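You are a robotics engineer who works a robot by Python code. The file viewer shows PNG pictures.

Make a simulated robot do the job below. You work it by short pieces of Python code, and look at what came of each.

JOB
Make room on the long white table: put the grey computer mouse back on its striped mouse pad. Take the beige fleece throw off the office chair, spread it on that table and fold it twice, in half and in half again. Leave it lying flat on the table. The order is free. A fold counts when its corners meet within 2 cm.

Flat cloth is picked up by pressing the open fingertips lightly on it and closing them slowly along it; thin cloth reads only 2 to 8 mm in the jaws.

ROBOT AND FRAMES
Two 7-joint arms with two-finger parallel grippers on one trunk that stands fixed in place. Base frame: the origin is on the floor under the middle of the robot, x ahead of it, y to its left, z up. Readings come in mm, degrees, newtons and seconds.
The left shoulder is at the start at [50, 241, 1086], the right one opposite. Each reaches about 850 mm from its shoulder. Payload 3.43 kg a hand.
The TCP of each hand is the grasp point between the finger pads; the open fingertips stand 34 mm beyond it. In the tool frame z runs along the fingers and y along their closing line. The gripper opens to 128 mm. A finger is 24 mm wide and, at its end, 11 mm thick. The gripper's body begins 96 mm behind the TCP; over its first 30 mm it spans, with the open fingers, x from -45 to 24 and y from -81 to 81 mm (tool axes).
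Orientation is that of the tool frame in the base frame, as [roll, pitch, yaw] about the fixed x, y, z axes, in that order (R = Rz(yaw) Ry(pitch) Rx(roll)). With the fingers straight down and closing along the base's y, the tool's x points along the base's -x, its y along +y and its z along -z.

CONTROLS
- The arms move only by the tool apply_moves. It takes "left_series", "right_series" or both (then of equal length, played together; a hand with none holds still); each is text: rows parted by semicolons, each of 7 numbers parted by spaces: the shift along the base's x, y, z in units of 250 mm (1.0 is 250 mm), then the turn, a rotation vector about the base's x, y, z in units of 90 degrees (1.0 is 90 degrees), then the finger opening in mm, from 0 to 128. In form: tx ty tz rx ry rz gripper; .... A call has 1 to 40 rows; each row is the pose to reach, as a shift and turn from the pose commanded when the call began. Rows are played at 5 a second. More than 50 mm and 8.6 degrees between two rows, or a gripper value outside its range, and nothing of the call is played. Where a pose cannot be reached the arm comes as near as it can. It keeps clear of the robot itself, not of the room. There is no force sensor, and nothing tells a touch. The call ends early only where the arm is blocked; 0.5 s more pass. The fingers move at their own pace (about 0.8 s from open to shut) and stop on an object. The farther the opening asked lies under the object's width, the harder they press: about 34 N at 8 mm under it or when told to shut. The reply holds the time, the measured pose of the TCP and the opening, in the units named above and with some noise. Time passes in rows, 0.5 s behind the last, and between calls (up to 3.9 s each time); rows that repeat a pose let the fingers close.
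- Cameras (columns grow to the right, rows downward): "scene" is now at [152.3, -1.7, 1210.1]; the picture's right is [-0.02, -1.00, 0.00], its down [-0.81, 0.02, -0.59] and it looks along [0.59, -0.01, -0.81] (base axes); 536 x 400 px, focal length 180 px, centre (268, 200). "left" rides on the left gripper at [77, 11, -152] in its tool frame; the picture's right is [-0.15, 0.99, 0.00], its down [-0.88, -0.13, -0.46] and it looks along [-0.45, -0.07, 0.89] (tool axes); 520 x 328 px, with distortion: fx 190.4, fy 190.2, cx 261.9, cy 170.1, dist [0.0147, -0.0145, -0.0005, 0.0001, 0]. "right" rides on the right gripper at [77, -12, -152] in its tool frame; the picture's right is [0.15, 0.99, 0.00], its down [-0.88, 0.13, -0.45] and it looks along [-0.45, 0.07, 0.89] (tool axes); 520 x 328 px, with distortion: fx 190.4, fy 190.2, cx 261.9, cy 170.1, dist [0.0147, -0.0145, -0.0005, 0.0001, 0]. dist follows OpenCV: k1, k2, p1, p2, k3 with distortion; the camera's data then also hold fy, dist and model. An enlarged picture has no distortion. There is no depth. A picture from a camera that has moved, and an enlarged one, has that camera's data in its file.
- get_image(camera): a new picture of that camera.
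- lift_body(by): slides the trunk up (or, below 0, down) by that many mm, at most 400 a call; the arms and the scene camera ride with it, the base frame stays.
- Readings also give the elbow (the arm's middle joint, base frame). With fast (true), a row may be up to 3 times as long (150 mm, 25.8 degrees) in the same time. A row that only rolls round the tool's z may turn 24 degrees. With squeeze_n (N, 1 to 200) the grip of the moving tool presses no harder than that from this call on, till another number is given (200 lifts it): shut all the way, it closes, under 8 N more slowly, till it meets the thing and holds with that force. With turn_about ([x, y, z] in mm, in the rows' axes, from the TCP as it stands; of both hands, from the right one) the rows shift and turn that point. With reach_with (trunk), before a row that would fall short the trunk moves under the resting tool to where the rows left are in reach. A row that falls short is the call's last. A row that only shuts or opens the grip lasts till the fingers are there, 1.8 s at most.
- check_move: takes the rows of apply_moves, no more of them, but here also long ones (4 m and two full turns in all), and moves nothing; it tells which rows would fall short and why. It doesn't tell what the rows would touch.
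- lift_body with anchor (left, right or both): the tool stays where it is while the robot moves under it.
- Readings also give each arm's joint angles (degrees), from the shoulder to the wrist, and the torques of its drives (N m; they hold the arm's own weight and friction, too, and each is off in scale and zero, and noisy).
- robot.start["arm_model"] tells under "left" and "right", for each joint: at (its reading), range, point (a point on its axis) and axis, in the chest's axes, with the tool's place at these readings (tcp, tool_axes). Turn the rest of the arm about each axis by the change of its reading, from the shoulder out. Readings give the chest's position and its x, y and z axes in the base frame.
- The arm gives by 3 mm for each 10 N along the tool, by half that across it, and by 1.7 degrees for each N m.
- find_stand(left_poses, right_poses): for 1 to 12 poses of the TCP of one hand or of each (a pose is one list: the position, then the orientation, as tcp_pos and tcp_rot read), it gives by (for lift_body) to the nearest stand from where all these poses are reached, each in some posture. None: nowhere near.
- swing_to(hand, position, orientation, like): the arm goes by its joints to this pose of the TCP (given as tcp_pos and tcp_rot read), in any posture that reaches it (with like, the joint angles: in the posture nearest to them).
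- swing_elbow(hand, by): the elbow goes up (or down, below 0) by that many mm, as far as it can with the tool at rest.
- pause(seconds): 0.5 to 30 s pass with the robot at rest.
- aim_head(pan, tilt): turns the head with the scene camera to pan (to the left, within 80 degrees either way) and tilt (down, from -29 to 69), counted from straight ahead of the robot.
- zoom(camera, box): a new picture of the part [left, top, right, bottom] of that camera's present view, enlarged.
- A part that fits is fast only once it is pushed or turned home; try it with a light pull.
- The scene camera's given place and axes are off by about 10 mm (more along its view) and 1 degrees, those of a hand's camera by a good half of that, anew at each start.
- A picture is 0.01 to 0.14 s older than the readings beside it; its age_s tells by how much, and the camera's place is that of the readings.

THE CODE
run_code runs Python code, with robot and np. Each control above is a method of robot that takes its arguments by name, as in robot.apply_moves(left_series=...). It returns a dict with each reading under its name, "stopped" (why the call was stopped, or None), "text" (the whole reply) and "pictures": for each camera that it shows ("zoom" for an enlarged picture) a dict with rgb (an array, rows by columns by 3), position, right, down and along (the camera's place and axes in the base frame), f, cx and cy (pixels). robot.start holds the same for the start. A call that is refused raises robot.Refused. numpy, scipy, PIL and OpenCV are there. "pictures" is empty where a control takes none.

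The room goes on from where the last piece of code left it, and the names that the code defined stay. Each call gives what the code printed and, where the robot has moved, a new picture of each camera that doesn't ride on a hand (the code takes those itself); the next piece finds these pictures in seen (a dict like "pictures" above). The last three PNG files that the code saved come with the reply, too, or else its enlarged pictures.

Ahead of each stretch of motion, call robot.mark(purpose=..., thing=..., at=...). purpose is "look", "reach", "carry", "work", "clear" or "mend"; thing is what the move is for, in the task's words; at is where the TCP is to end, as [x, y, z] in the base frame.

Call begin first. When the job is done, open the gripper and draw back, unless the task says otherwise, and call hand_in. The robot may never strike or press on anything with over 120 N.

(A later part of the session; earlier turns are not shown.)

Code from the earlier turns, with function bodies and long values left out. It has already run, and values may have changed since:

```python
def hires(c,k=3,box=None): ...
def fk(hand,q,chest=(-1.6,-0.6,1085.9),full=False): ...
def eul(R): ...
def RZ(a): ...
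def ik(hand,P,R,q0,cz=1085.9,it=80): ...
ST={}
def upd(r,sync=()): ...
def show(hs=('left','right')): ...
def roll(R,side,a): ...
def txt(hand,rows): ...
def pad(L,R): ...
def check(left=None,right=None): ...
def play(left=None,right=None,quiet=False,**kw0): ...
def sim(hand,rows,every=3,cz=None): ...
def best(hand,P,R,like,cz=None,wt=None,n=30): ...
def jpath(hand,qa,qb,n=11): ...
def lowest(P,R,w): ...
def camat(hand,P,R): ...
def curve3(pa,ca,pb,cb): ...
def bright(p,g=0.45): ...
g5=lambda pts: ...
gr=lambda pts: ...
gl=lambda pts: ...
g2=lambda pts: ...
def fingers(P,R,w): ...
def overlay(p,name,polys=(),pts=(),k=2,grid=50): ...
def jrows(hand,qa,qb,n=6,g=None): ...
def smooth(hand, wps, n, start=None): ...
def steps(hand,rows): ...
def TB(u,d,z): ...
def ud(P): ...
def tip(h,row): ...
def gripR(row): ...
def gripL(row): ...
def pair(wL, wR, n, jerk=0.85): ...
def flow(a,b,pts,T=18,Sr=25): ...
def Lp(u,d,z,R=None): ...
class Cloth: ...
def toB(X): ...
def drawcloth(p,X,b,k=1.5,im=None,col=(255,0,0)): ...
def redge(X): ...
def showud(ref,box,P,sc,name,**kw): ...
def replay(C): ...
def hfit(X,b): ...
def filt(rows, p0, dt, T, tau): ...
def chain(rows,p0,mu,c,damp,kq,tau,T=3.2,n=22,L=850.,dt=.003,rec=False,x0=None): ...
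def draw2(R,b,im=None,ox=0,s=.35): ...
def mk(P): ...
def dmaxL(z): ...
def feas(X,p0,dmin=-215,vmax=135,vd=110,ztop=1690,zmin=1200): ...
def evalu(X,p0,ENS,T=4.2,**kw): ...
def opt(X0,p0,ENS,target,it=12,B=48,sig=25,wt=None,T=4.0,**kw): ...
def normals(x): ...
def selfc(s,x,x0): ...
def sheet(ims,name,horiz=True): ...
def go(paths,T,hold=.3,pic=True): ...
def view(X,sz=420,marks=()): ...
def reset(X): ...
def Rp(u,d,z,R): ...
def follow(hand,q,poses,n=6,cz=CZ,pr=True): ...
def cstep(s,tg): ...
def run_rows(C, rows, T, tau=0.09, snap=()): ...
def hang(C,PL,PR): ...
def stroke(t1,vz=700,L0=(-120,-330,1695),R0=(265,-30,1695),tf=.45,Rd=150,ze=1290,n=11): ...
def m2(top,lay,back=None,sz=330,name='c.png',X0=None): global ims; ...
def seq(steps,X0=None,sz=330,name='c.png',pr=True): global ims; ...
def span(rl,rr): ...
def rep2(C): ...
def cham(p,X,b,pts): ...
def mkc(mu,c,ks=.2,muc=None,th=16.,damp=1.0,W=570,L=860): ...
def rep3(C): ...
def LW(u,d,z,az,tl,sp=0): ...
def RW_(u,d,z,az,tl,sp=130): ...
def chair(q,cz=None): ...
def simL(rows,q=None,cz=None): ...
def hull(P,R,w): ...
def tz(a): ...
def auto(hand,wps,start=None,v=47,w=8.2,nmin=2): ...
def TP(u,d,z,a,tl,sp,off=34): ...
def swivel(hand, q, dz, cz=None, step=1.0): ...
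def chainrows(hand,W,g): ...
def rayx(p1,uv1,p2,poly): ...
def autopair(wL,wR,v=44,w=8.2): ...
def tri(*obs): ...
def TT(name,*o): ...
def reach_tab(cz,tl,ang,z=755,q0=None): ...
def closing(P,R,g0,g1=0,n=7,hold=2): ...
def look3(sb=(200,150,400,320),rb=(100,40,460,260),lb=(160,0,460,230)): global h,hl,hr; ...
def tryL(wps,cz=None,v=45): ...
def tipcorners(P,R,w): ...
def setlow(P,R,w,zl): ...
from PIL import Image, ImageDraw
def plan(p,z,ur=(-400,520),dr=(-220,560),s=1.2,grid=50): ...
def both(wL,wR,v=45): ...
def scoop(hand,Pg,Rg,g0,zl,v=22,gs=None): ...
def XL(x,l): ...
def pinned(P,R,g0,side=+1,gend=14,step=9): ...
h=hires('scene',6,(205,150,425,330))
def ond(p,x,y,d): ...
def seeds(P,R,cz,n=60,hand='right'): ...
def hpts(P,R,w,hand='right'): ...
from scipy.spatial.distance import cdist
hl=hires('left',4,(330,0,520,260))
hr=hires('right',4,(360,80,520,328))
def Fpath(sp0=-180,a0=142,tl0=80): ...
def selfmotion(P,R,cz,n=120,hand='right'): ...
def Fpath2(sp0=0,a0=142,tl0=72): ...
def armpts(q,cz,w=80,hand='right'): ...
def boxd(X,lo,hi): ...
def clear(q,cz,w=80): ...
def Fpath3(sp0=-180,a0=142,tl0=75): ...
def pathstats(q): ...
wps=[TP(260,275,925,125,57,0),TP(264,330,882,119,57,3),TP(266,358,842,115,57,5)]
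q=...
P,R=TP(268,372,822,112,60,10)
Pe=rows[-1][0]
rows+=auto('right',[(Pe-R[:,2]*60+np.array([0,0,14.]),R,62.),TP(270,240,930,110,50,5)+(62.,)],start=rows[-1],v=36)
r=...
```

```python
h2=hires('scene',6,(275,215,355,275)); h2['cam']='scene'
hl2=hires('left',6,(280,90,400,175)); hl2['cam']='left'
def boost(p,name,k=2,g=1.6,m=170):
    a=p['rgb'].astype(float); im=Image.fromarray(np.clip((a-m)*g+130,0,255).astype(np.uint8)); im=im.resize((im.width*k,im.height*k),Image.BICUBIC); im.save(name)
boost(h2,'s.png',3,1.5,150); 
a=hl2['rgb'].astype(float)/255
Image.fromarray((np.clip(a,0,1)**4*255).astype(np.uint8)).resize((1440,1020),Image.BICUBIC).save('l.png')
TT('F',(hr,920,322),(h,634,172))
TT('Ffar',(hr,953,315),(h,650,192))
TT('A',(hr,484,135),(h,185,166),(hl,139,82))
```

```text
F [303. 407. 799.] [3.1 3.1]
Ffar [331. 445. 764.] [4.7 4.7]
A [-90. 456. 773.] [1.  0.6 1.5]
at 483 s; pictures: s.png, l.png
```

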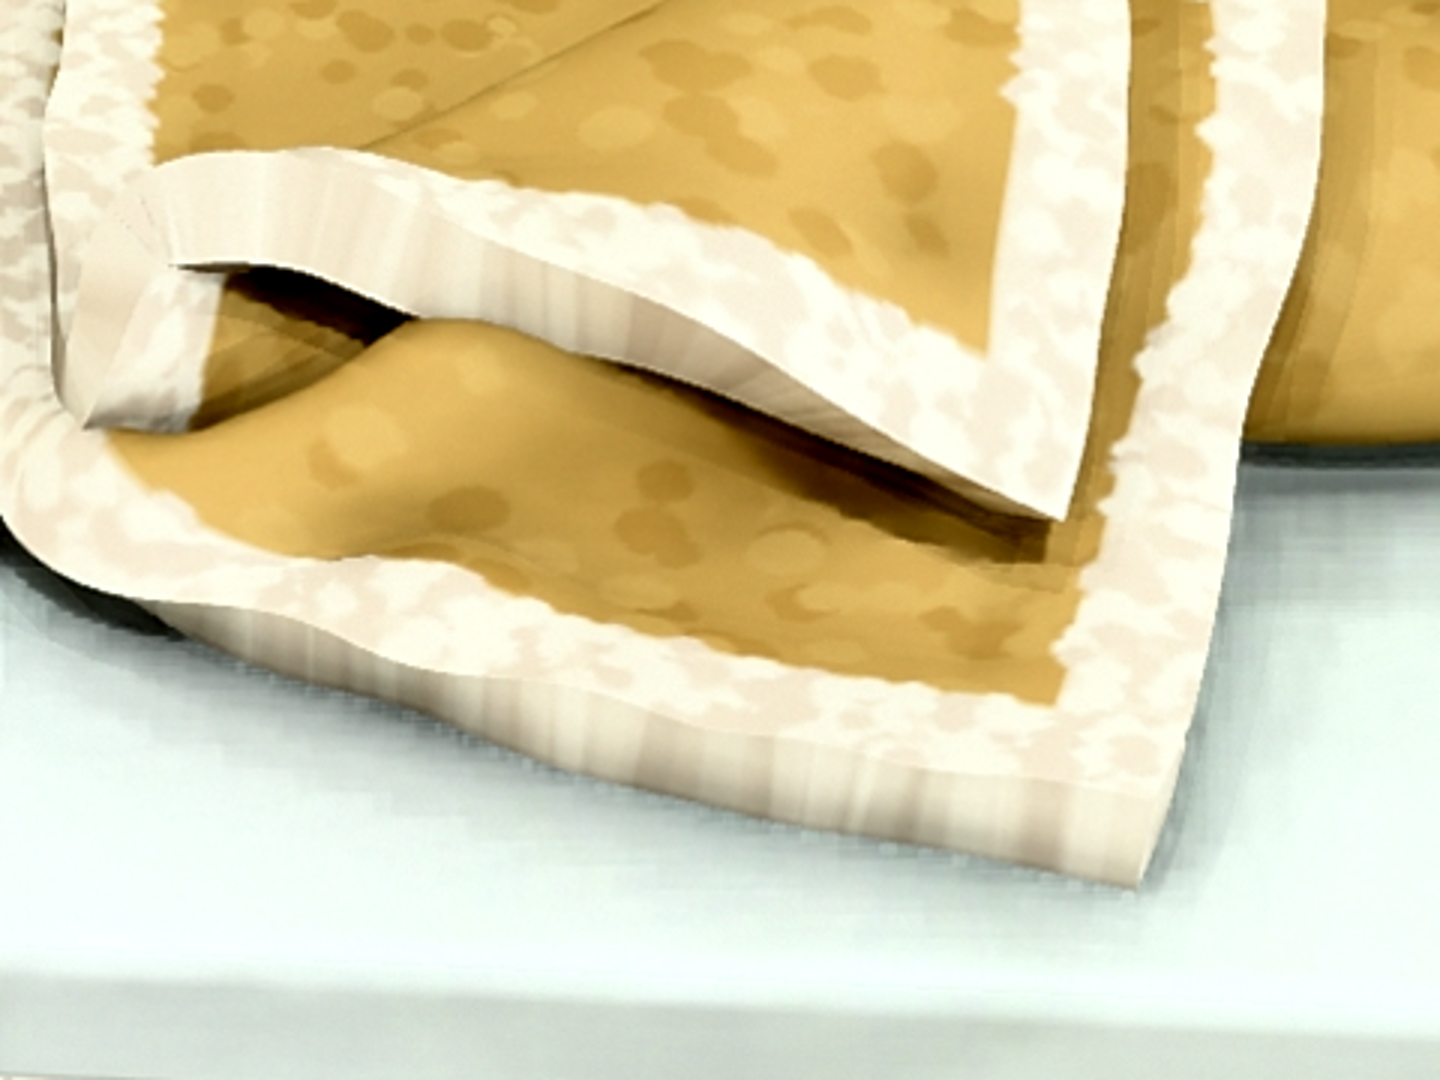

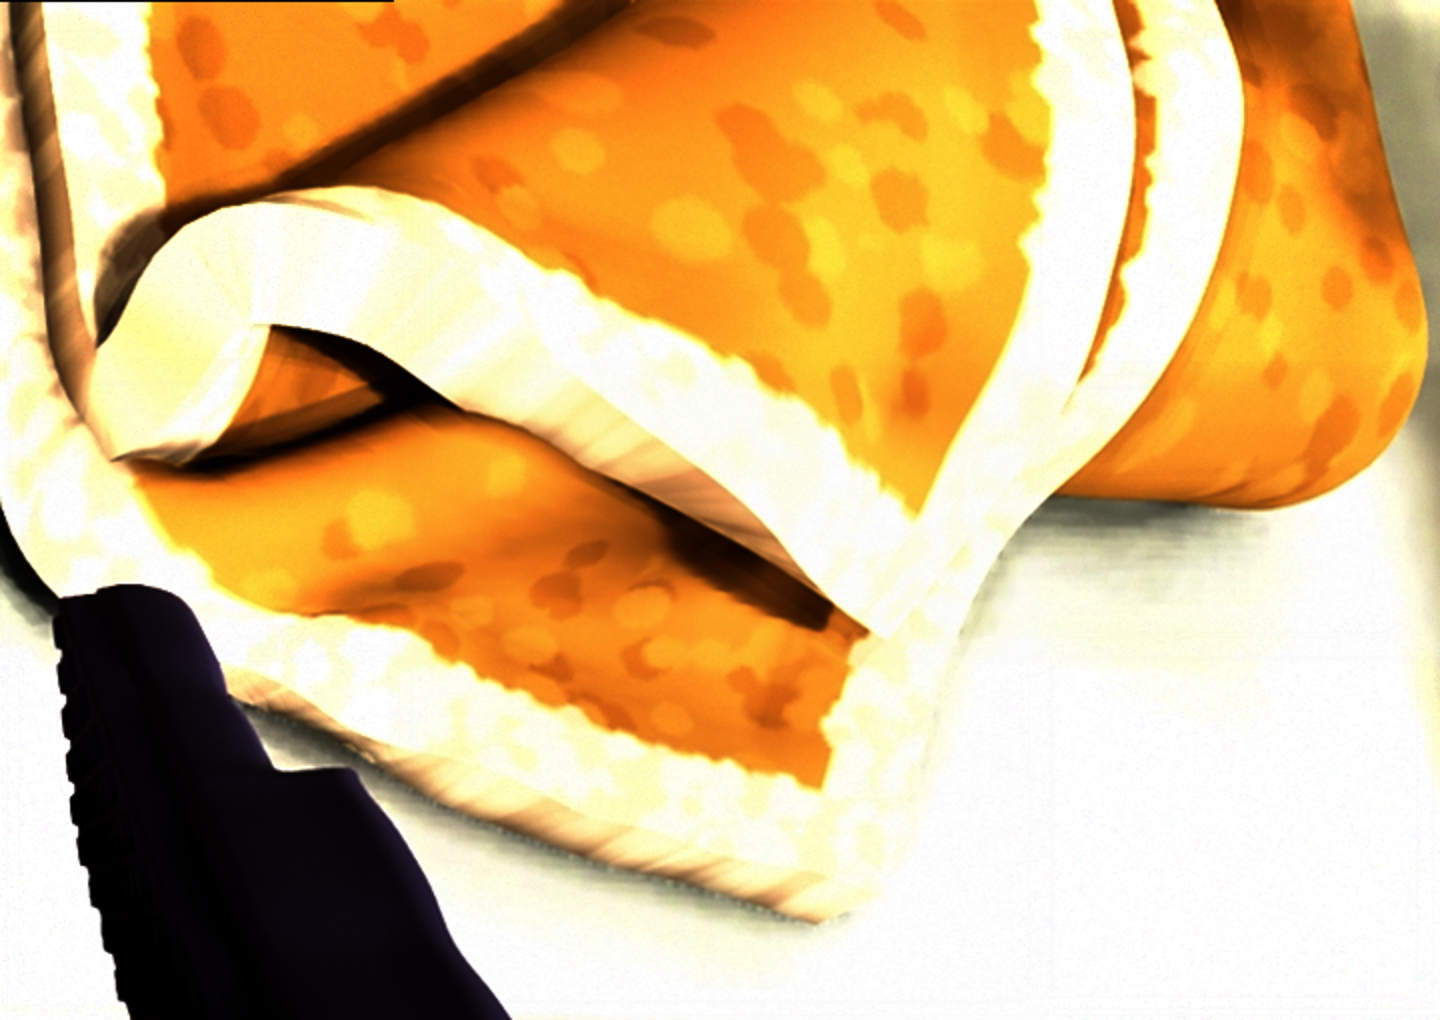

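```python
def T2(n,s,l): return TT(n,(h2,s[0]/3,s[1]/3),(hl2,l[0]/2,l[1]/2))
T2('D tip top',(1063,519),(880,640))
T2('D inner band corner',(988,357),(922,520))
T2('D spot1',(905,168),(922,320))
T2('D spot2',(815,228),(847,392))
T2('D spot3',(610,127),(690,228))
T2('D hem band notch',(1003,92),(1022,245))
T2('D side band pt',(670,205),(655,322))
T2('D side bottom',(575,355),(585,468))
T2('D arch in',(178,266),(258,324))
T2('C tip bottom',(1139,889),(820,925))
T2('C inner band corner',(1057,703),(822,788))
T2('C spot a',(480,370),(507,472))
T2('C spot b',(370,432),(380,515))
T2('C spot c',(665,478),(585,552))
T2('C spot d',(783,550),(647,603))
T2('C spot e',(965,628),(765,700))
T2('C spot f',(465,507),(428,577))
```

```text
D tip top [142.  92. 778.] [0.6 0.6]
D inner band corner [127. 109. 809.] [0.5 0.5]
D spot1 [115. 149. 827.] [0.1 0.1]
D spot2 [ 92. 129. 826.] [0.3 0.3]
D spot3 [ 53. 162. 827.] [0.4 0.4]
D hem band notch [139. 166. 835.] [0. 0.]
D side band pt [ 65. 155. 806.] [4.3 4.3]
D side bottom [ 42. 117. 799.] [0.1 0.1]
D arch in [-43. 137. 804.] [0.5 0.5]
C tip bottom [148.  28. 741.] [0.3 0.3]
C inner band corner [136.  59. 760.] [0. 0.]
C spot a [ 22. 114. 797.] [0.7 0.7]
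C spot b [ -2. 107. 783.] [0.1 0.1]
C spot c [ 63. 109. 771.] [0.1 0.1]
C spot d [ 89. 103. 758.] [0.9 0.9]
C spot e [123.  81. 758.] [0.3 0.3]
C spot f [ 19.  99. 770.] [0.1 0.1]
at 483 s; pictures: none, as the robot has not moved
```

```python
def Dpath(a0=58,tl0=64):
    return [TP(95,70,800,a0,tl0,90),TP(118,112,800,a0,tl0,90),TP(120,116,835,a0,tl0,90),TP(90,155,900,a0+8,tl0-6,72),TP(42,232,958,a0+22,50,42),TP(-8,330,930,92,52,14),TP(-38,400,862,98,58,-4),TP(-44,424,805,99,61,-10)]
DP=Dpath()
cz=1037
S=selfmotion(*DP[1],cz,100)
seen_=[]
for q in S:
    if any(np.abs(q-s).max()<25 for s in seen_): continue
    seen_.append(q)
    pts=fk('right',q,(-1.6,-.6,cz),True)[2]
    print(np.round(q).astype(int),'el',ud(pts[3]).round(),'wr',ud(pts[5]).round())
```

```text
[  9  10  13 120 133  92 136] el [ 133. -288.  740.] wr [-11. -94. 918.]
[ -51  132   11  120 -131   89 -118] el [ 173.  -93. 1156.] wr [-11. -94. 918.]
[   7   22    6  120  -39 -101  -35] el [ 184. -255.  756.] wr [-11. -94. 918.]
[-54 124  18 120  44 -96  56] el [ 206.  -89. 1127.] wr [-11. -94. 918.]
[ 102   71 -129  120   30 -107   40] el [ 260.  -93. 1049.] wr [-11. -94. 918.]
[ 21 -18  33 120 119  67 117] el [  -9. -351.  764.] wr [-11. -94. 918.]
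[  78   75 -101  120   23 -111   33] el [ 275. -101. 1013.] wr [-11. -94. 918.]
[ 22 -19  34 120 -61 -65 -64] el [ -15. -353.  767.] wr [-11. -94. 918.]
[ 114   67 -144  120 -145  104 -134] el [ 244.  -89. 1077.] wr [-11. -94. 918.]
[115 -20 145 120  67 -25 105] el [-124. -251. 1148.] wr [-11. -94. 918.]
[ 115  -20  145  120 -113   26  -75] el [-124. -250. 1149.] wr [-11. -94. 918.]
[  52   74  -71  120   17 -113   25] el [ 283. -110.  979.] wr [-11. -94. 918.]
[   8   48  -11  120  -17 -113  -11] el [ 263. -182.  832.] wr [-11. -94. 918.]
[ -66  113   37  120 -145  104 -134] el [ 245.  -89. 1076.] wr [-11. -94. 918.]
[  8  49 -11 120 164 114 170] el [ 265. -180.  834.] wr [-11. -94. 918.]
at 483 s; pictures: none, as the robot has not moved
```

```python
q0=ST['right']['q']; cz=ST['cz']
Lh2=hpts(ST['left']['P'],ST['left']['R'],50)
def swingstats(q0,q,cz):
    tips=[];dl=1e9;cl=1e9;ct=1e9
    for t in np.linspace(0,1,15):
        qq=q0*(1-t)+q*t
        p,Rr=fk('right',qq,(-1.6,-.6,cz)); tips.append(ud(p+34*Rr[:,2]))
        H=hpts(p,Rr,62); dl=min(dl,cdist(H[::2],Lh2[::2]).min()); cl=min(cl,boxd(ud(H),[-110,30,600],[340,470,840]))
        ct=min(ct,clear(qq,cz)['cart'])
    tips=np.array(tips); return np.linalg.norm(np.diff(tips,axis=0),axis=1).sum().round(),round(dl),round(cl),ct,tips[::2].round().astype(int).tolist()
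for a0,tl0 in ((62,62),(66,62)):
  for seed in ([52,74,-71,120,17,-110,25],[20,60,-30,120,0,-110,5],[8,35,-5,120,-25,-105,-20]):
    pose=TP(92,55,900,a0,tl0,90)
    q=np.array(seed,float)
    for k in range(3): q,e1,e2=ik('right',*pose,q,cz)
    print(a0,tl0,q.round(),round(e1,1),swingstats(q0,q,cz))
    Q=follow('right',q,Dpath(a0,tl0),n=8,cz=1038)
```

```text
62 62 [ 114.   69. -133.  133.   39. -115.   43.] 0.0 (np.float64(578.0), 41, 13, 221, [[271, 241, 930], [112, 220, 900], [-2, 173, 890], [-63, 124, 885], [-73, 88, 879], [-42, 70, 878], [17, 64, 885], [92, 55, 900]])
   [ 108   68 -135  128   34 -109   47] 0.0 0.0 el [ 245.  -88. 1065.] wr [ -17. -140.  927.]
   [ 111   74 -138  123   30 -102   38] 0.1 0.0 el [ 275. -101. 1060.] wr [  6. -99. 927.]
   [ 117   77 -136  124   31 -104   32] 0.0 0.0 el [ 291. -109. 1063.] wr [  8. -95. 962.]
   [ 130   80 -131  119   40  -97   -8] 0.0 0.0 el [ 306. -120. 1073.] wr [  13.  -55. 1051.]
   [ 136   73 -128   98   55  -79  -63] 0.0 0.0 el [ 285. -113. 1104.] wr [  20.   26. 1131.]
   [ 123   60 -132   72   63  -54 -100] 0.0 0.0 el [ 217.  -89. 1120.] wr [  -0.  117. 1096.]
   [ 105   50 -133   50   65  -30 -118] 0.0 0.0 el [ 153.  -71. 1081.] wr [  -6.  173. 1005.]
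   [  92   43 -133   34   67  -19 -121] 0.0 0.0 el [ 112.  -68. 1031.] wr [ -7. 191. 936.]
62 62 [ 114.   69. -133.  133.   39. -115.   43.] 0.0 (np.float64(578.0), 41, 13, 221, [[271, 241, 930], [112, 220, 900], [-2, 173, 890], [-63, 124, 885], [-72, 88, 879], [-42, 70, 878], [17, 64, 885], [92, 55, 900]])
   [ 108   68 -135  128   34 -110   47] 0.0 0.0 el [ 245.  -88. 1065.] wr [ -17. -140.  927.]
   [ 111   74 -137  123   30 -102   38] 0.1 0.0 el [ 275. -101. 1060.] wr [  6. -99. 927.]
   [ 117   77 -136  124   31 -104   32] 0.0 0.0 el [ 291. -109. 1063.] wr [  8. -95. 962.]
   [ 129   80 -131  119   40  -97   -8] 0.0 0.0 el [ 306. -120. 1073.] wr [  13.  -55. 1051.]
   [ 136   73 -128   98   55  -79  -63] 0.0 0.0 el [ 285. -113. 1104.] wr [  20.   26. 1131.]
   [ 123   60 -131   72   63  -54 -100] 0.0 0.0 el [ 217.  -89. 1120.] wr [  -0.  117. 1096.]
   [ 105   50 -133   50   65  -30 -118] 0.0 0.0 el [ 153.  -71. 1080.] wr [  -6.  173. 1005.]
   [  92   43 -133   34   67  -19 -121] 0.0 0.0 el [ 112.  -68. 1031.] wr [ -7. 191. 936.]
62 62 [   9.   23.   -0.  133.  -39. -114.  -42.] 0.1 (np.float64(365.0), 114, 0, 221, [[271, 241, 930], [262, 217, 864], [246, 193, 822], [223, 170, 804], [193, 149, 807], [157, 124, 828], [122, 93, 861], [92, 55, 900]])
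   [   4   22    1  128  -38 -106  -35] 0.1 0.0 el [ 193. -267.  753.] wr [ -17. -141.  927.]
   [   4   25    8  123  -32 -101  -36] 0.0 0.0 el [ 204. -253.  761.] wr [  6. -99. 927.]
   [   9   27    9  124  -30 -105  -41] 0.0 0.0 el [ 195. -231.  770.] wr [  8. -95. 962.]
   [  25   37    8  119  -12 -112  -66] 0.0 0.0 el [ 183. -157.  824.] wr [  13.  -55. 1051.]
   [  47   47   -2   98   11 -105 -102] 0.0 0.0 el [179. -99. 908.] wr [  20.   26. 1131.]
   [  58   47  -16   72   17  -81 -134] 0.0 0.0 el [159. -84. 940.] wr [  -0.  117. 1096.]
   [  60   43  -23   50   18  -53 -155] 0.0 0.0 el [136. -83. 939.] wr [  -6.  173. 1005.]
   [  61   39  -26   34   16  -36 -161] 0.0 0.0 el [111. -86. 935.] wr [ -7. 191. 936.]
66 62 [ 105.   75. -123.  136.   31. -115.   36.] 0.1 (np.float64(510.0), 65, 20, 221, [[271, 241, 930], [124, 223, 907], [22, 184, 900], [-31, 143, 897], [-41, 110, 894], [-15, 89, 893], [33, 74, 895], [92, 55, 900]])
   [ 100   74 -126  131   27 -110   40] 0.0 0.0 el [ 270.  -97. 1044.] wr [  -2. -148.  927.]
   [ 102   80 -127  125   23 -101   32] 0.1 0.0 el [ 299. -113. 1041.] wr [  21. -106.  927.]
   [ 106   83 -124  127   25 -103   25] 0.0 0.0 el [ 312. -121. 1043.] wr [  23. -102.  962.]
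   [ 118   85 -116  121   37  -95  -14] 0.0 0.0 el [ 321. -128. 1052.] wr [  28.  -60. 1051.]
   [ 124   78 -113   99   53  -80  -70] 0.0 0.0 el [ 296. -114. 1079.] wr [  35.   25. 1131.]
   [ 115   63 -117   72   58  -58 -103] 0.0 0.0 el [ 222.  -85. 1097.] wr [  -0.  117. 1096.]
   [ 100   53 -121   50   60  -34 -122] 0.0 0.0 el [ 161.  -69. 1064.] wr [  -6.  173. 1005.]
   [  89   45 -122   34   61  -22 -125] 0.0 0.0 el [ 120.  -68. 1021.] wr [ -7. 191. 936.]
66 62 [ 105.   75. -123.  136.   31. -115.   36.] 0.0 (np.float64(510.0), 65, 20, 221, [[271, 241, 930], [124, 223, 907], [22, 184, 900], [-32, 143, 897], [-41, 110, 894], [-15, 89, 893], [33, 74, 895], [92, 55, 900]])
   [ 100   74 -126  131   27 -110   40] 0.0 0.0 el [ 270.  -97. 1044.] wr [  -2. -148.  927.]
   [ 102   80 -127  125   23 -101   32] 0.1 0.0 el [ 299. -113. 1041.] wr [  21. -106.  927.]
   [ 107   82 -124  127   25 -103   25] 0.0 0.0 el [ 312. -121. 1043.] wr [  23. -102.  962.]
   [ 118   85 -116  121   37  -95  -14] 0.0 0.0 el [ 321. -128. 1052.] wr [  28.  -60. 1051.]
   [ 124   78 -113   99   53  -80  -70] 0.0 0.0 el [ 296. -114. 1079.] wr [  35.   25. 1131.]
   [ 115   63 -117   72   58  -58 -103] 0.0 0.0 el [ 222.  -85. 1097.] wr [  -0.  117. 1096.]
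   [ 100   53 -121   50   60  -34 -122] 0.0 0.0 el [ 161.  -69. 1064.] wr [  -6.  173. 1005.]
   [  89   45 -122   34   61  -22 -125] 0.0 0.0 el [ 120.  -68. 1022.] wr [ -7. 191. 936.]
66 62 [   6.   29.   -0.  136.  -32. -115.  -38.] 0.0 (np.float64(345.0), 130, 0, 221, [[271, 241, 930], [256, 217, 870], [238, 193, 833], [215, 170, 816], [186, 148, 819], [153, 123, 837], [120, 92, 866], [92, 55, 900]])
   [   0   28    1  131  -31 -106  -32] 0.1 0.0 el [ 226. -259.  765.] wr [  -2. -148.  927.]
   [   0   31    8  125  -25 -100  -33] 0.0 0.0 el [ 237. -248.  774.] wr [  21. -106.  927.]
   [   5   33    9  127  -22 -105  -37] 0.0 0.0 el [ 230. -227.  783.] wr [  23. -102.  962.]
   [  21   44    8  121   -2 -111  -61] 0.0 0.0 el [ 219. -154.  839.] wr [  28.  -60. 1051.]
   [  45   54   -5   99   20 -102  -99] 0.0 0.0 el [211. -99. 922.] wr [  35.   25. 1131.]
   [  59   50  -21   72   20  -80 -131] 0.0 0.0 el [169. -82. 949.] wr [  -0.  117. 1096.]
   [  61   45  -28   50   21  -52 -153] 0.0 0.0 el [142. -82. 945.] wr [  -6.  173. 1005.]
   [  62   40  -31   34   19  -35 -159] 0.0 0.0 el [115. -84. 939.] wr [ -7. 191. 936.]
at 483 s; pictures: none, as the robot has not moved
```

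```python
P,R=TP(100,78,925,68,62,90)
q=np.array([100,75,-120,133,30,-112,35.])
for k in range(3): q,e1,e2=ik('right',P,R,q,cz)
st=swingstats(q0,q,cz); print(q.round(),e1,st)
if st[1]>50 and st[2]>20:
  try:
    robot.mark(purpose='reach',thing='beige fleece throw',at=[float(x) for x in TP(118,112,800,66,62,90)[0]])
    r=robot.swing_to(hand='right',position=[float(x) for x in P],orientation=[float(x) for x in eul(R)],like=[float(x) for x in q])
    upd(r,('right',)); print(r['stopped']); show()
    if not r['stopped']:
        r=robot.lift_body(by=float(1038-ST['cz'])); upd(r,('left','right')); show()
        r=check(right=[p+(50.,) for p in Dpath(66,62)])
        look3((245,160,415,290),(60,20,460,290),(240,0,440,190))
  except robot.Refused as e: print('refused',e)
```

```text
[ 106.   81. -118.  135.   29. -111.   25.] 0.019650266615210497 (np.float64(471.0), 91, 48, 221, [[271, 241, 930], [129, 230, 921], [32, 199, 926], [-16, 165, 931], [-22, 139, 934], [4, 120, 934], [49, 102, 932], [100, 78, 925]])
None
left [ 541.3 -209.8 1039.1] [151.9 -33.1 -23.2] w 49.9 q [106.  -3. -92.  63. -73.  52.  35.] el [ 347.  203. 1186.]
right [ 385.3 -510.   942. ] [-118.2   -0.2 -156.7] w 62.0 q [ 100.   82. -112.  135.   28. -112.   24.] el [ 111. -548. 1103.]
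chest 1097.2 t 489.0
left [ 540.7 -210.8  979.3] [151.9 -33.1 -23.2] w 49.9 q [106.  -3. -92.  63. -73.  52.  35.] el [ 348.  200. 1126.]
right [ 385.6 -510.5  882.3] [-118.2   -0.1 -156.8] w 62.0 q [ 102.   82. -113.  135.   28. -112.   24.] el [ 116. -544. 1047.]
chest 1038.6 t 490.3
check 8 : every row is in reach
at 490 s; pictures: scene, r.png, s.png, l.png
```

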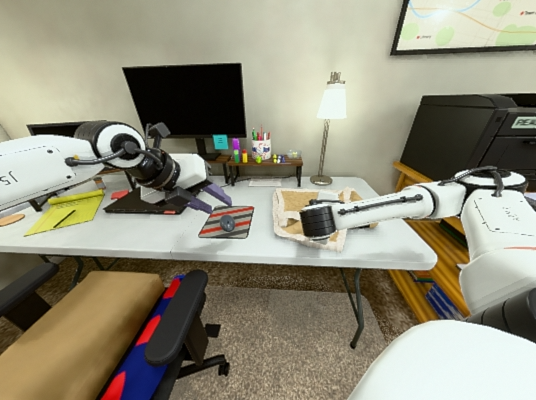

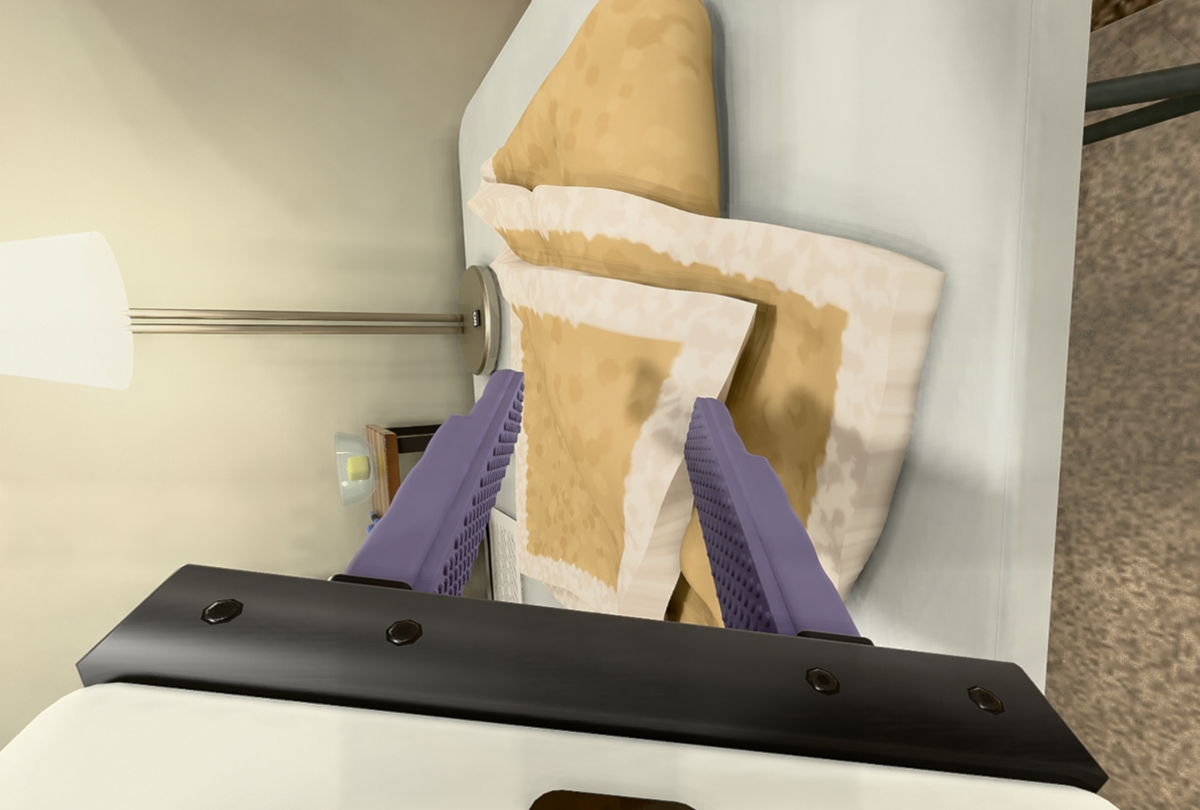

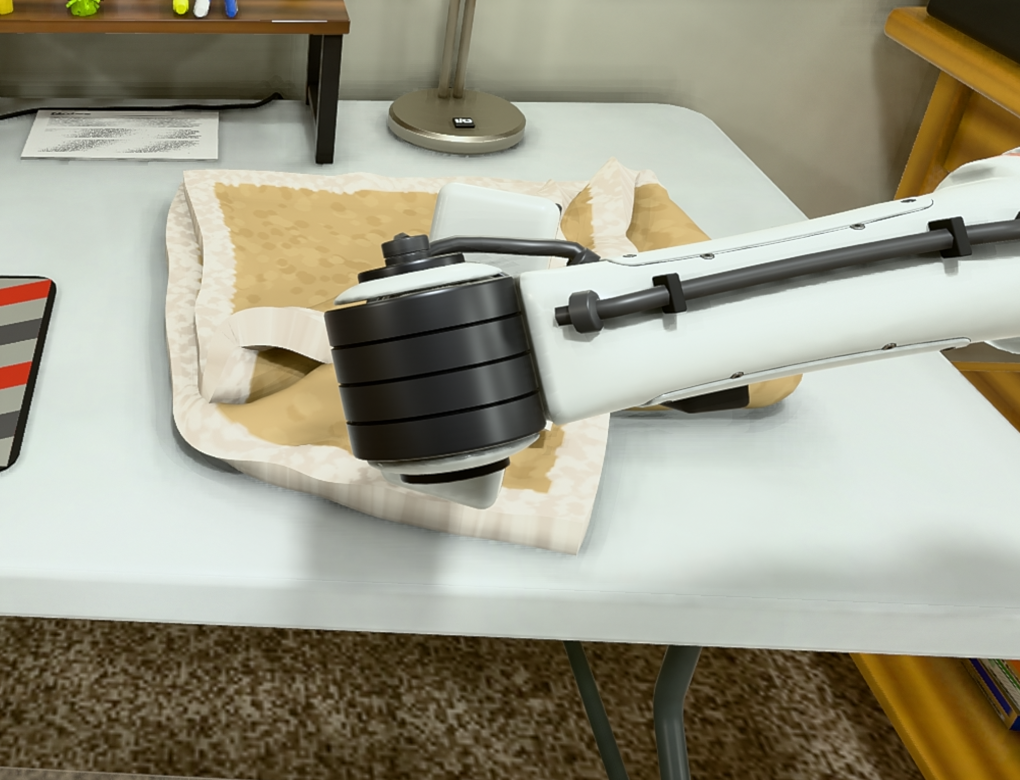

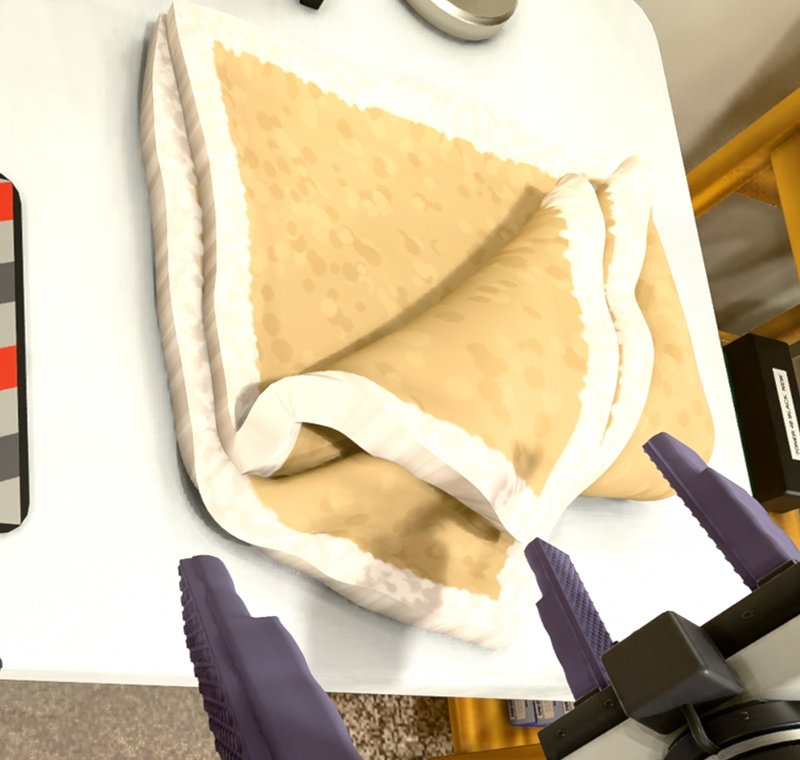

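```python
def LF(u,d,z,a,tl,sp,w):
    P,R=TP(u,d,z,a,tl,sp); return (P-R[:,1]*w/2,R,float(w))
w=70
wps=[LF(96,76,800,66,63,90,w),LF(101,92,779,66,64,90,w),LF(110,116,772,66,64,90,w)]
wps2=[LF(112,121,790,66,64,90,w),LF(116,130,812,66,64,90,w),LF(118,136,824,66,64,90,w)]
for p in wps+wps2: 
    H=ud(hpts(*p)); print(ud(p[0]+34*p[1][:,2]).round(),'lowest body',H[32:][np.argmin(H[32:,2])].round(),'tips',tipcorners(*p)[:,2].min().round())
rows=auto('right',wps,v=22); rows+=auto('right',wps2,start=rows[-1],v=14)
overlay(hr,'o.png',fingers(*wps[2]),(),1,0)
r=check(right=rows)
```

```text
[102.  91. 831.] lowest body [ -1. -31. 818.] tips 790.0
[107. 106. 810.] lowest body [  4. -15. 795.] tips 769.0
[116. 130. 803.] lowest body [ 13.   9. 788.] tips 762.0
[118. 135. 821.] lowest body [ 15.  14. 806.] tips 780.0
[122. 144. 843.] lowest body [ 19.  23. 828.] tips 802.0
[124. 150. 855.] lowest body [ 21.  29. 840.] tips 814.0
check 16 : every row is in reach
at 490 s; pictures: scene, o.png
```

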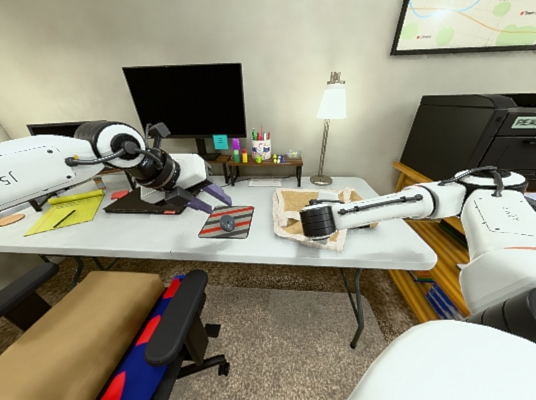

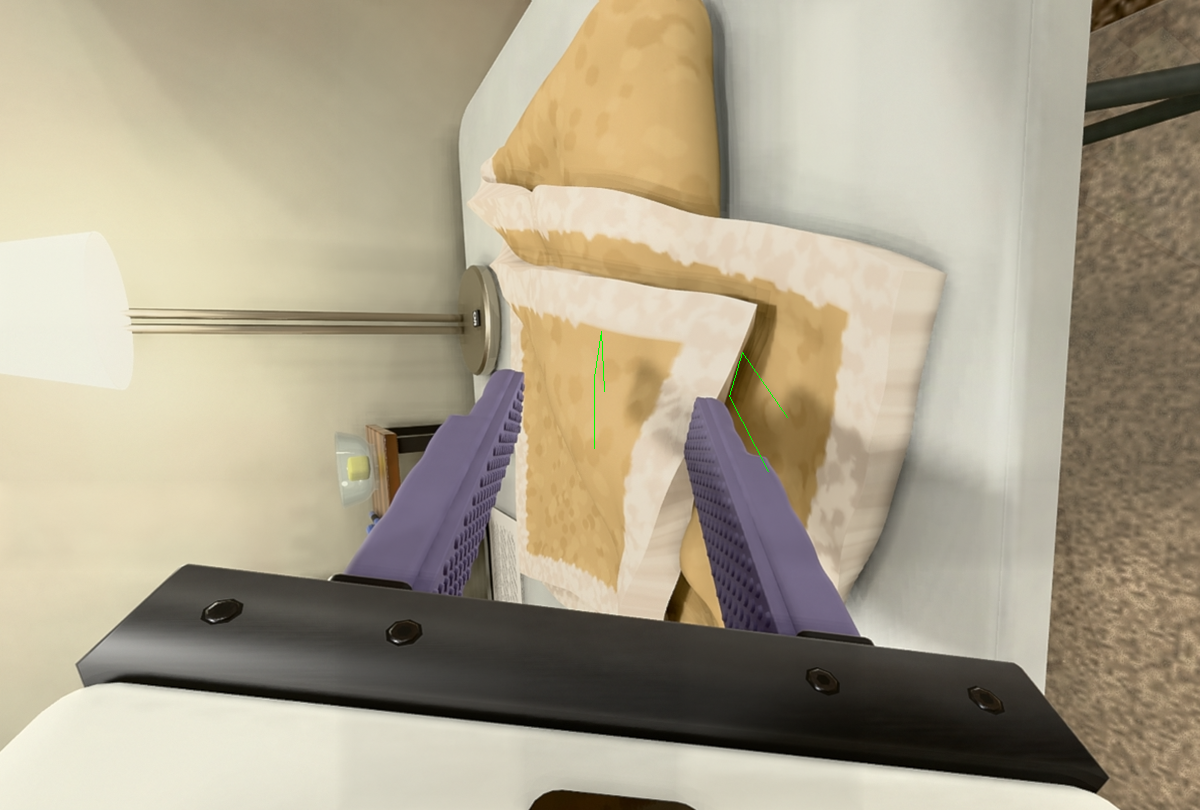

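```python
wps=[LF(88,76,800,66,63,90,w),LF(92,92,777,66,64,90,w),LF(102,117,770,66,64,90,w)]
wps2=[LF(105,122,790,66,64,90,w),LF(111,131,812,66,64,90,w),LF(115,137,824,66,64,90,w)]
rows=auto('right',wps,v=22); rows+=auto('right',wps2,start=rows[-1],v=14)
r=check(right=rows)
if 'every row' in r['text']:
    robot.mark(purpose='reach',thing='beige fleece throw',at=[float(x) for x in rows[-1][0]])
    r=play(right=rows)
    look3((245,160,415,290),(120,60,400,250),(280,40,440,190))
```

```text
check 16 : every row is in reach
right [ 421.4 -575.6  870.2] [-116.     0.4 -159.3] w 69.8 q [  98.   83. -111.  122.   23. -100.   19.] el [ 106. -548. 1043.]
chest 1038.6 t 493.8
at 494 s; pictures: scene, r.png, s.png, l.png
```

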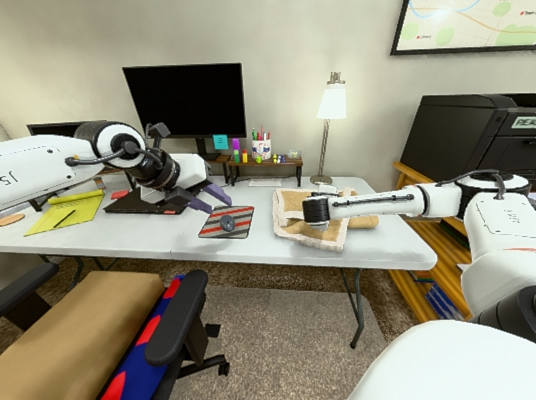

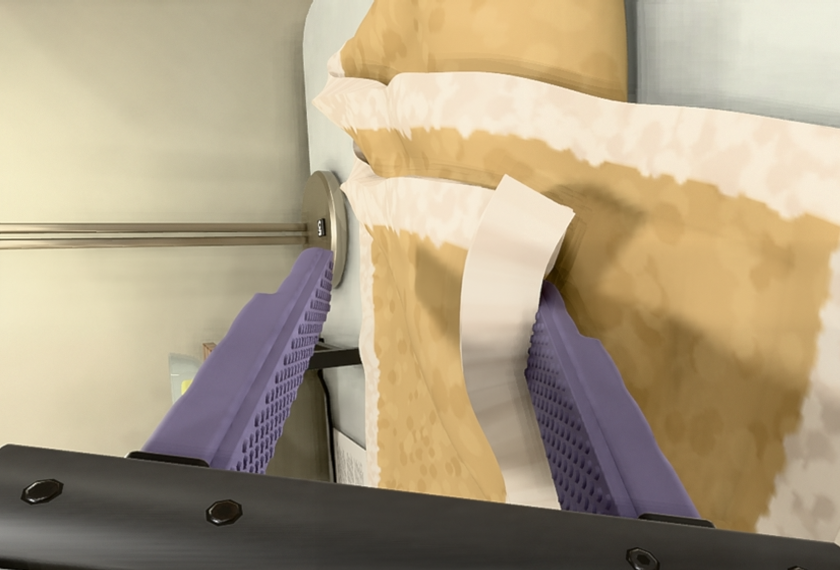

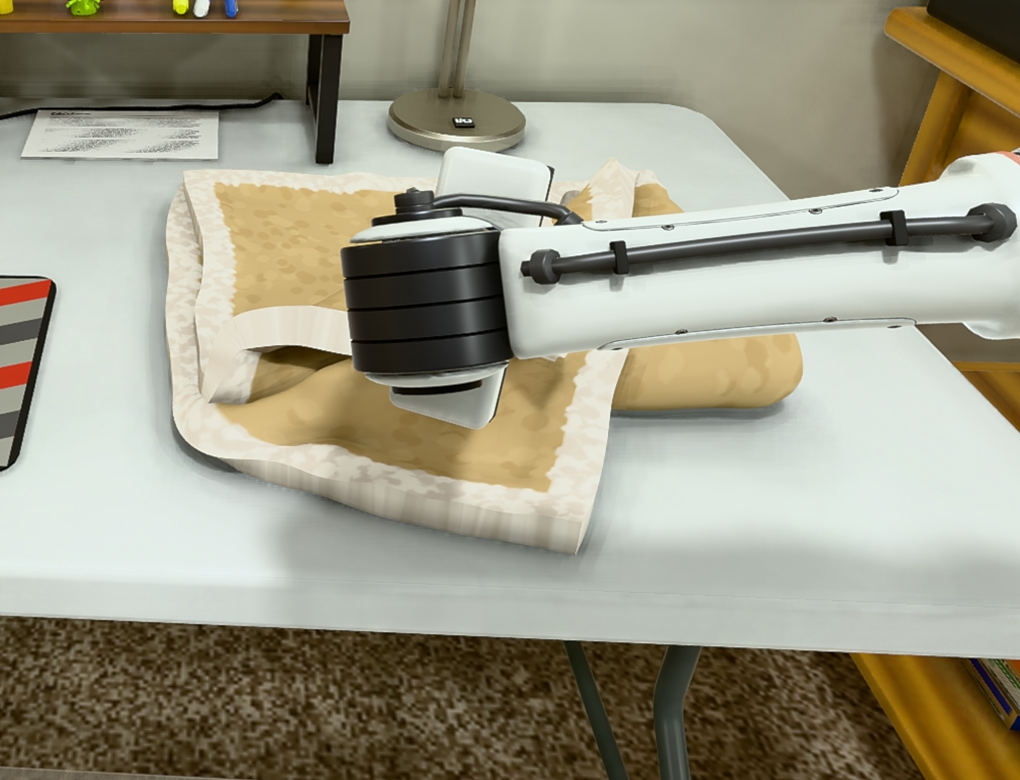

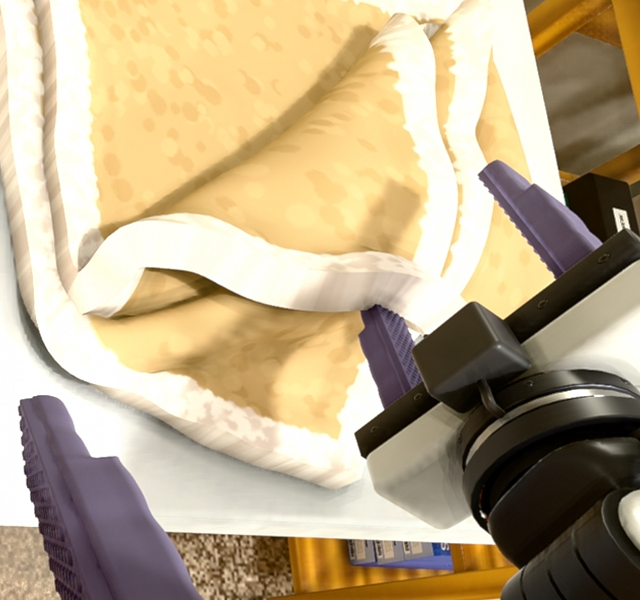

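```python
p=LF(127,160,825,66,64,90,70)
rows=auto('right',[p],v=10)
P,R,_=p
for g in (58,46,34,22,10,0,0):
    rows.append((P+R[:,1]*(70-max(g,10))/2,R,float(g)))
r=check(right=rows)
if 'every row' in r['text']:
    robot.mark(purpose='reach',thing='beige fleece throw',at=[float(x) for x in rows[-1][0]])
    r=play(right=rows)
    print(ud(ST['right']['P']+34*ST['right']['R'][:,2]))
    look3((245,160,415,290),(120,60,400,250),(280,40,440,190))
```

```text
check 11 : every row is in reach
right [ 423.2 -588.6  843.8] [-115.7    0.  -159.3] w 8.4 q [  94.   83. -112.  118.   21.  -97.   22.] el [ 108. -547. 1035.]
chest 1038.6 t 496.7
[129.56 160.37 829.06]
at 497 s; pictures: scene, r.png, s.png, l.png
```

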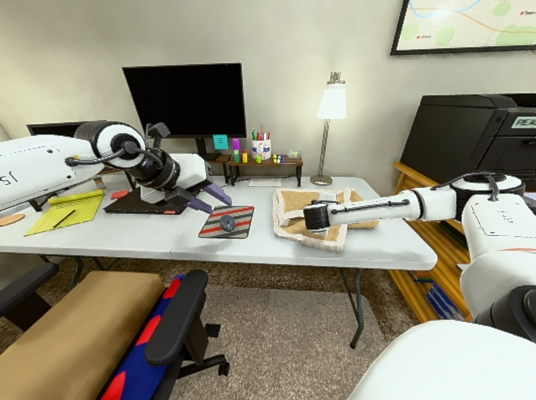

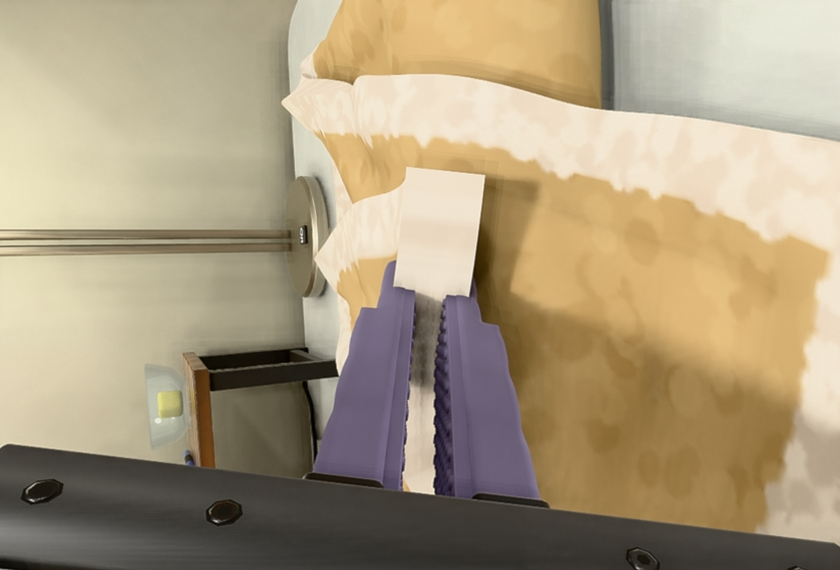

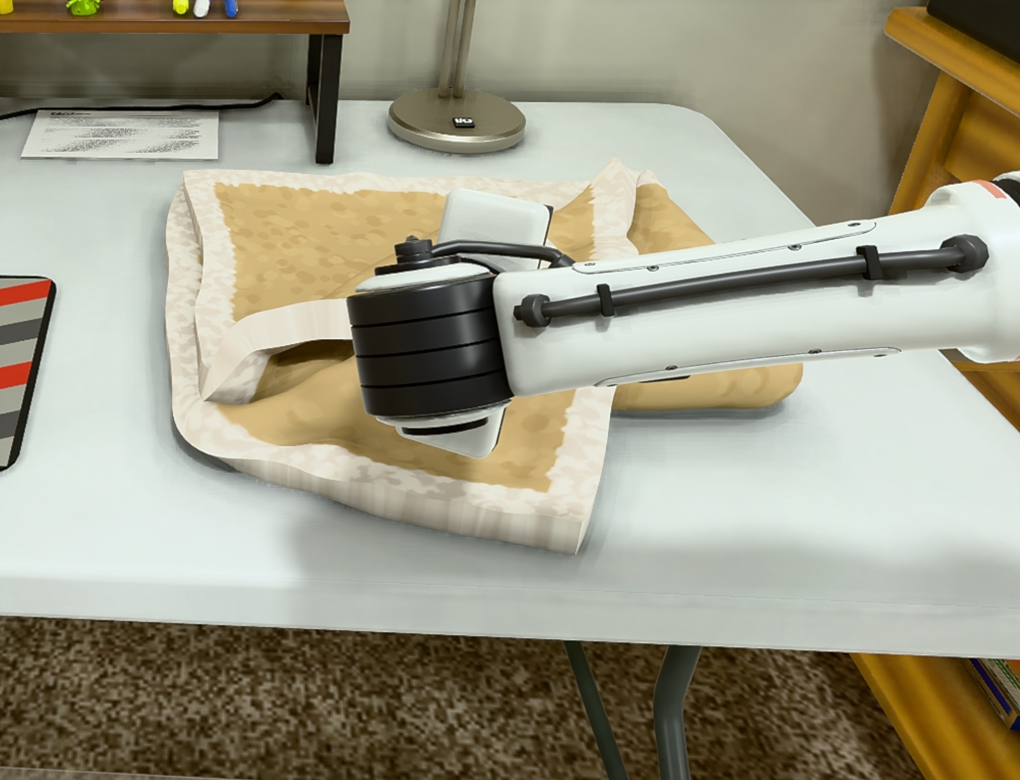

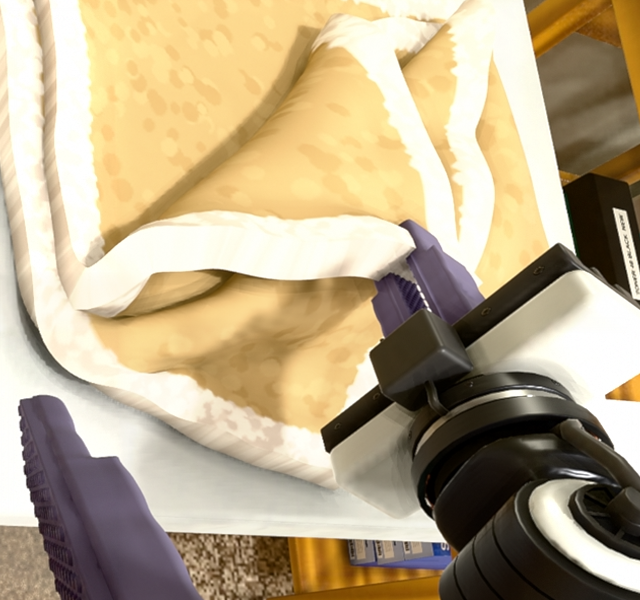

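```python
wps=[TP(112,168,875,70,61,80),TP(72,205,935,80,55,58),TP(25,275,955,89,52,30),TP(-18,350,918,95,55,8),TP(-42,405,862,98,59,-4),TP(-48,424,822,99,61,-8)]
rows=auto('right',[p+(0.,) for p in wps],v=30)
r=check(right=rows)
Lh=hpts(ST['left']['P'],ST['left']['R'],50)
print(min(cdist(hpts(p,R_,10),Lh).min() for p,R_,g in rows), max(ud(hpts(p,R_,10))[:,1].max() for p,R_,g in rows))
if 'every row' in r['text']:
    robot.mark(purpose='work',thing='beige fleece throw',at=[float(x) for x in rows[-1][0]])
    r=play(right=rows)
    look3((245,160,415,290),(120,40,520,290),(240,0,440,190))
```

```text
check 28 : every row is in reach
152.1152293286057 432.97377258074823
right [ 720.5 -661.1  836.7] [166.6 -60.2 -20.4] w 7.8 q [  88.   47. -112.   36.   56.  -25. -126.] el [ 277. -454. 1024.]
chest 1038.2 t 502.6
at 503 s; pictures: scene, r.png, s.png, l.png
```

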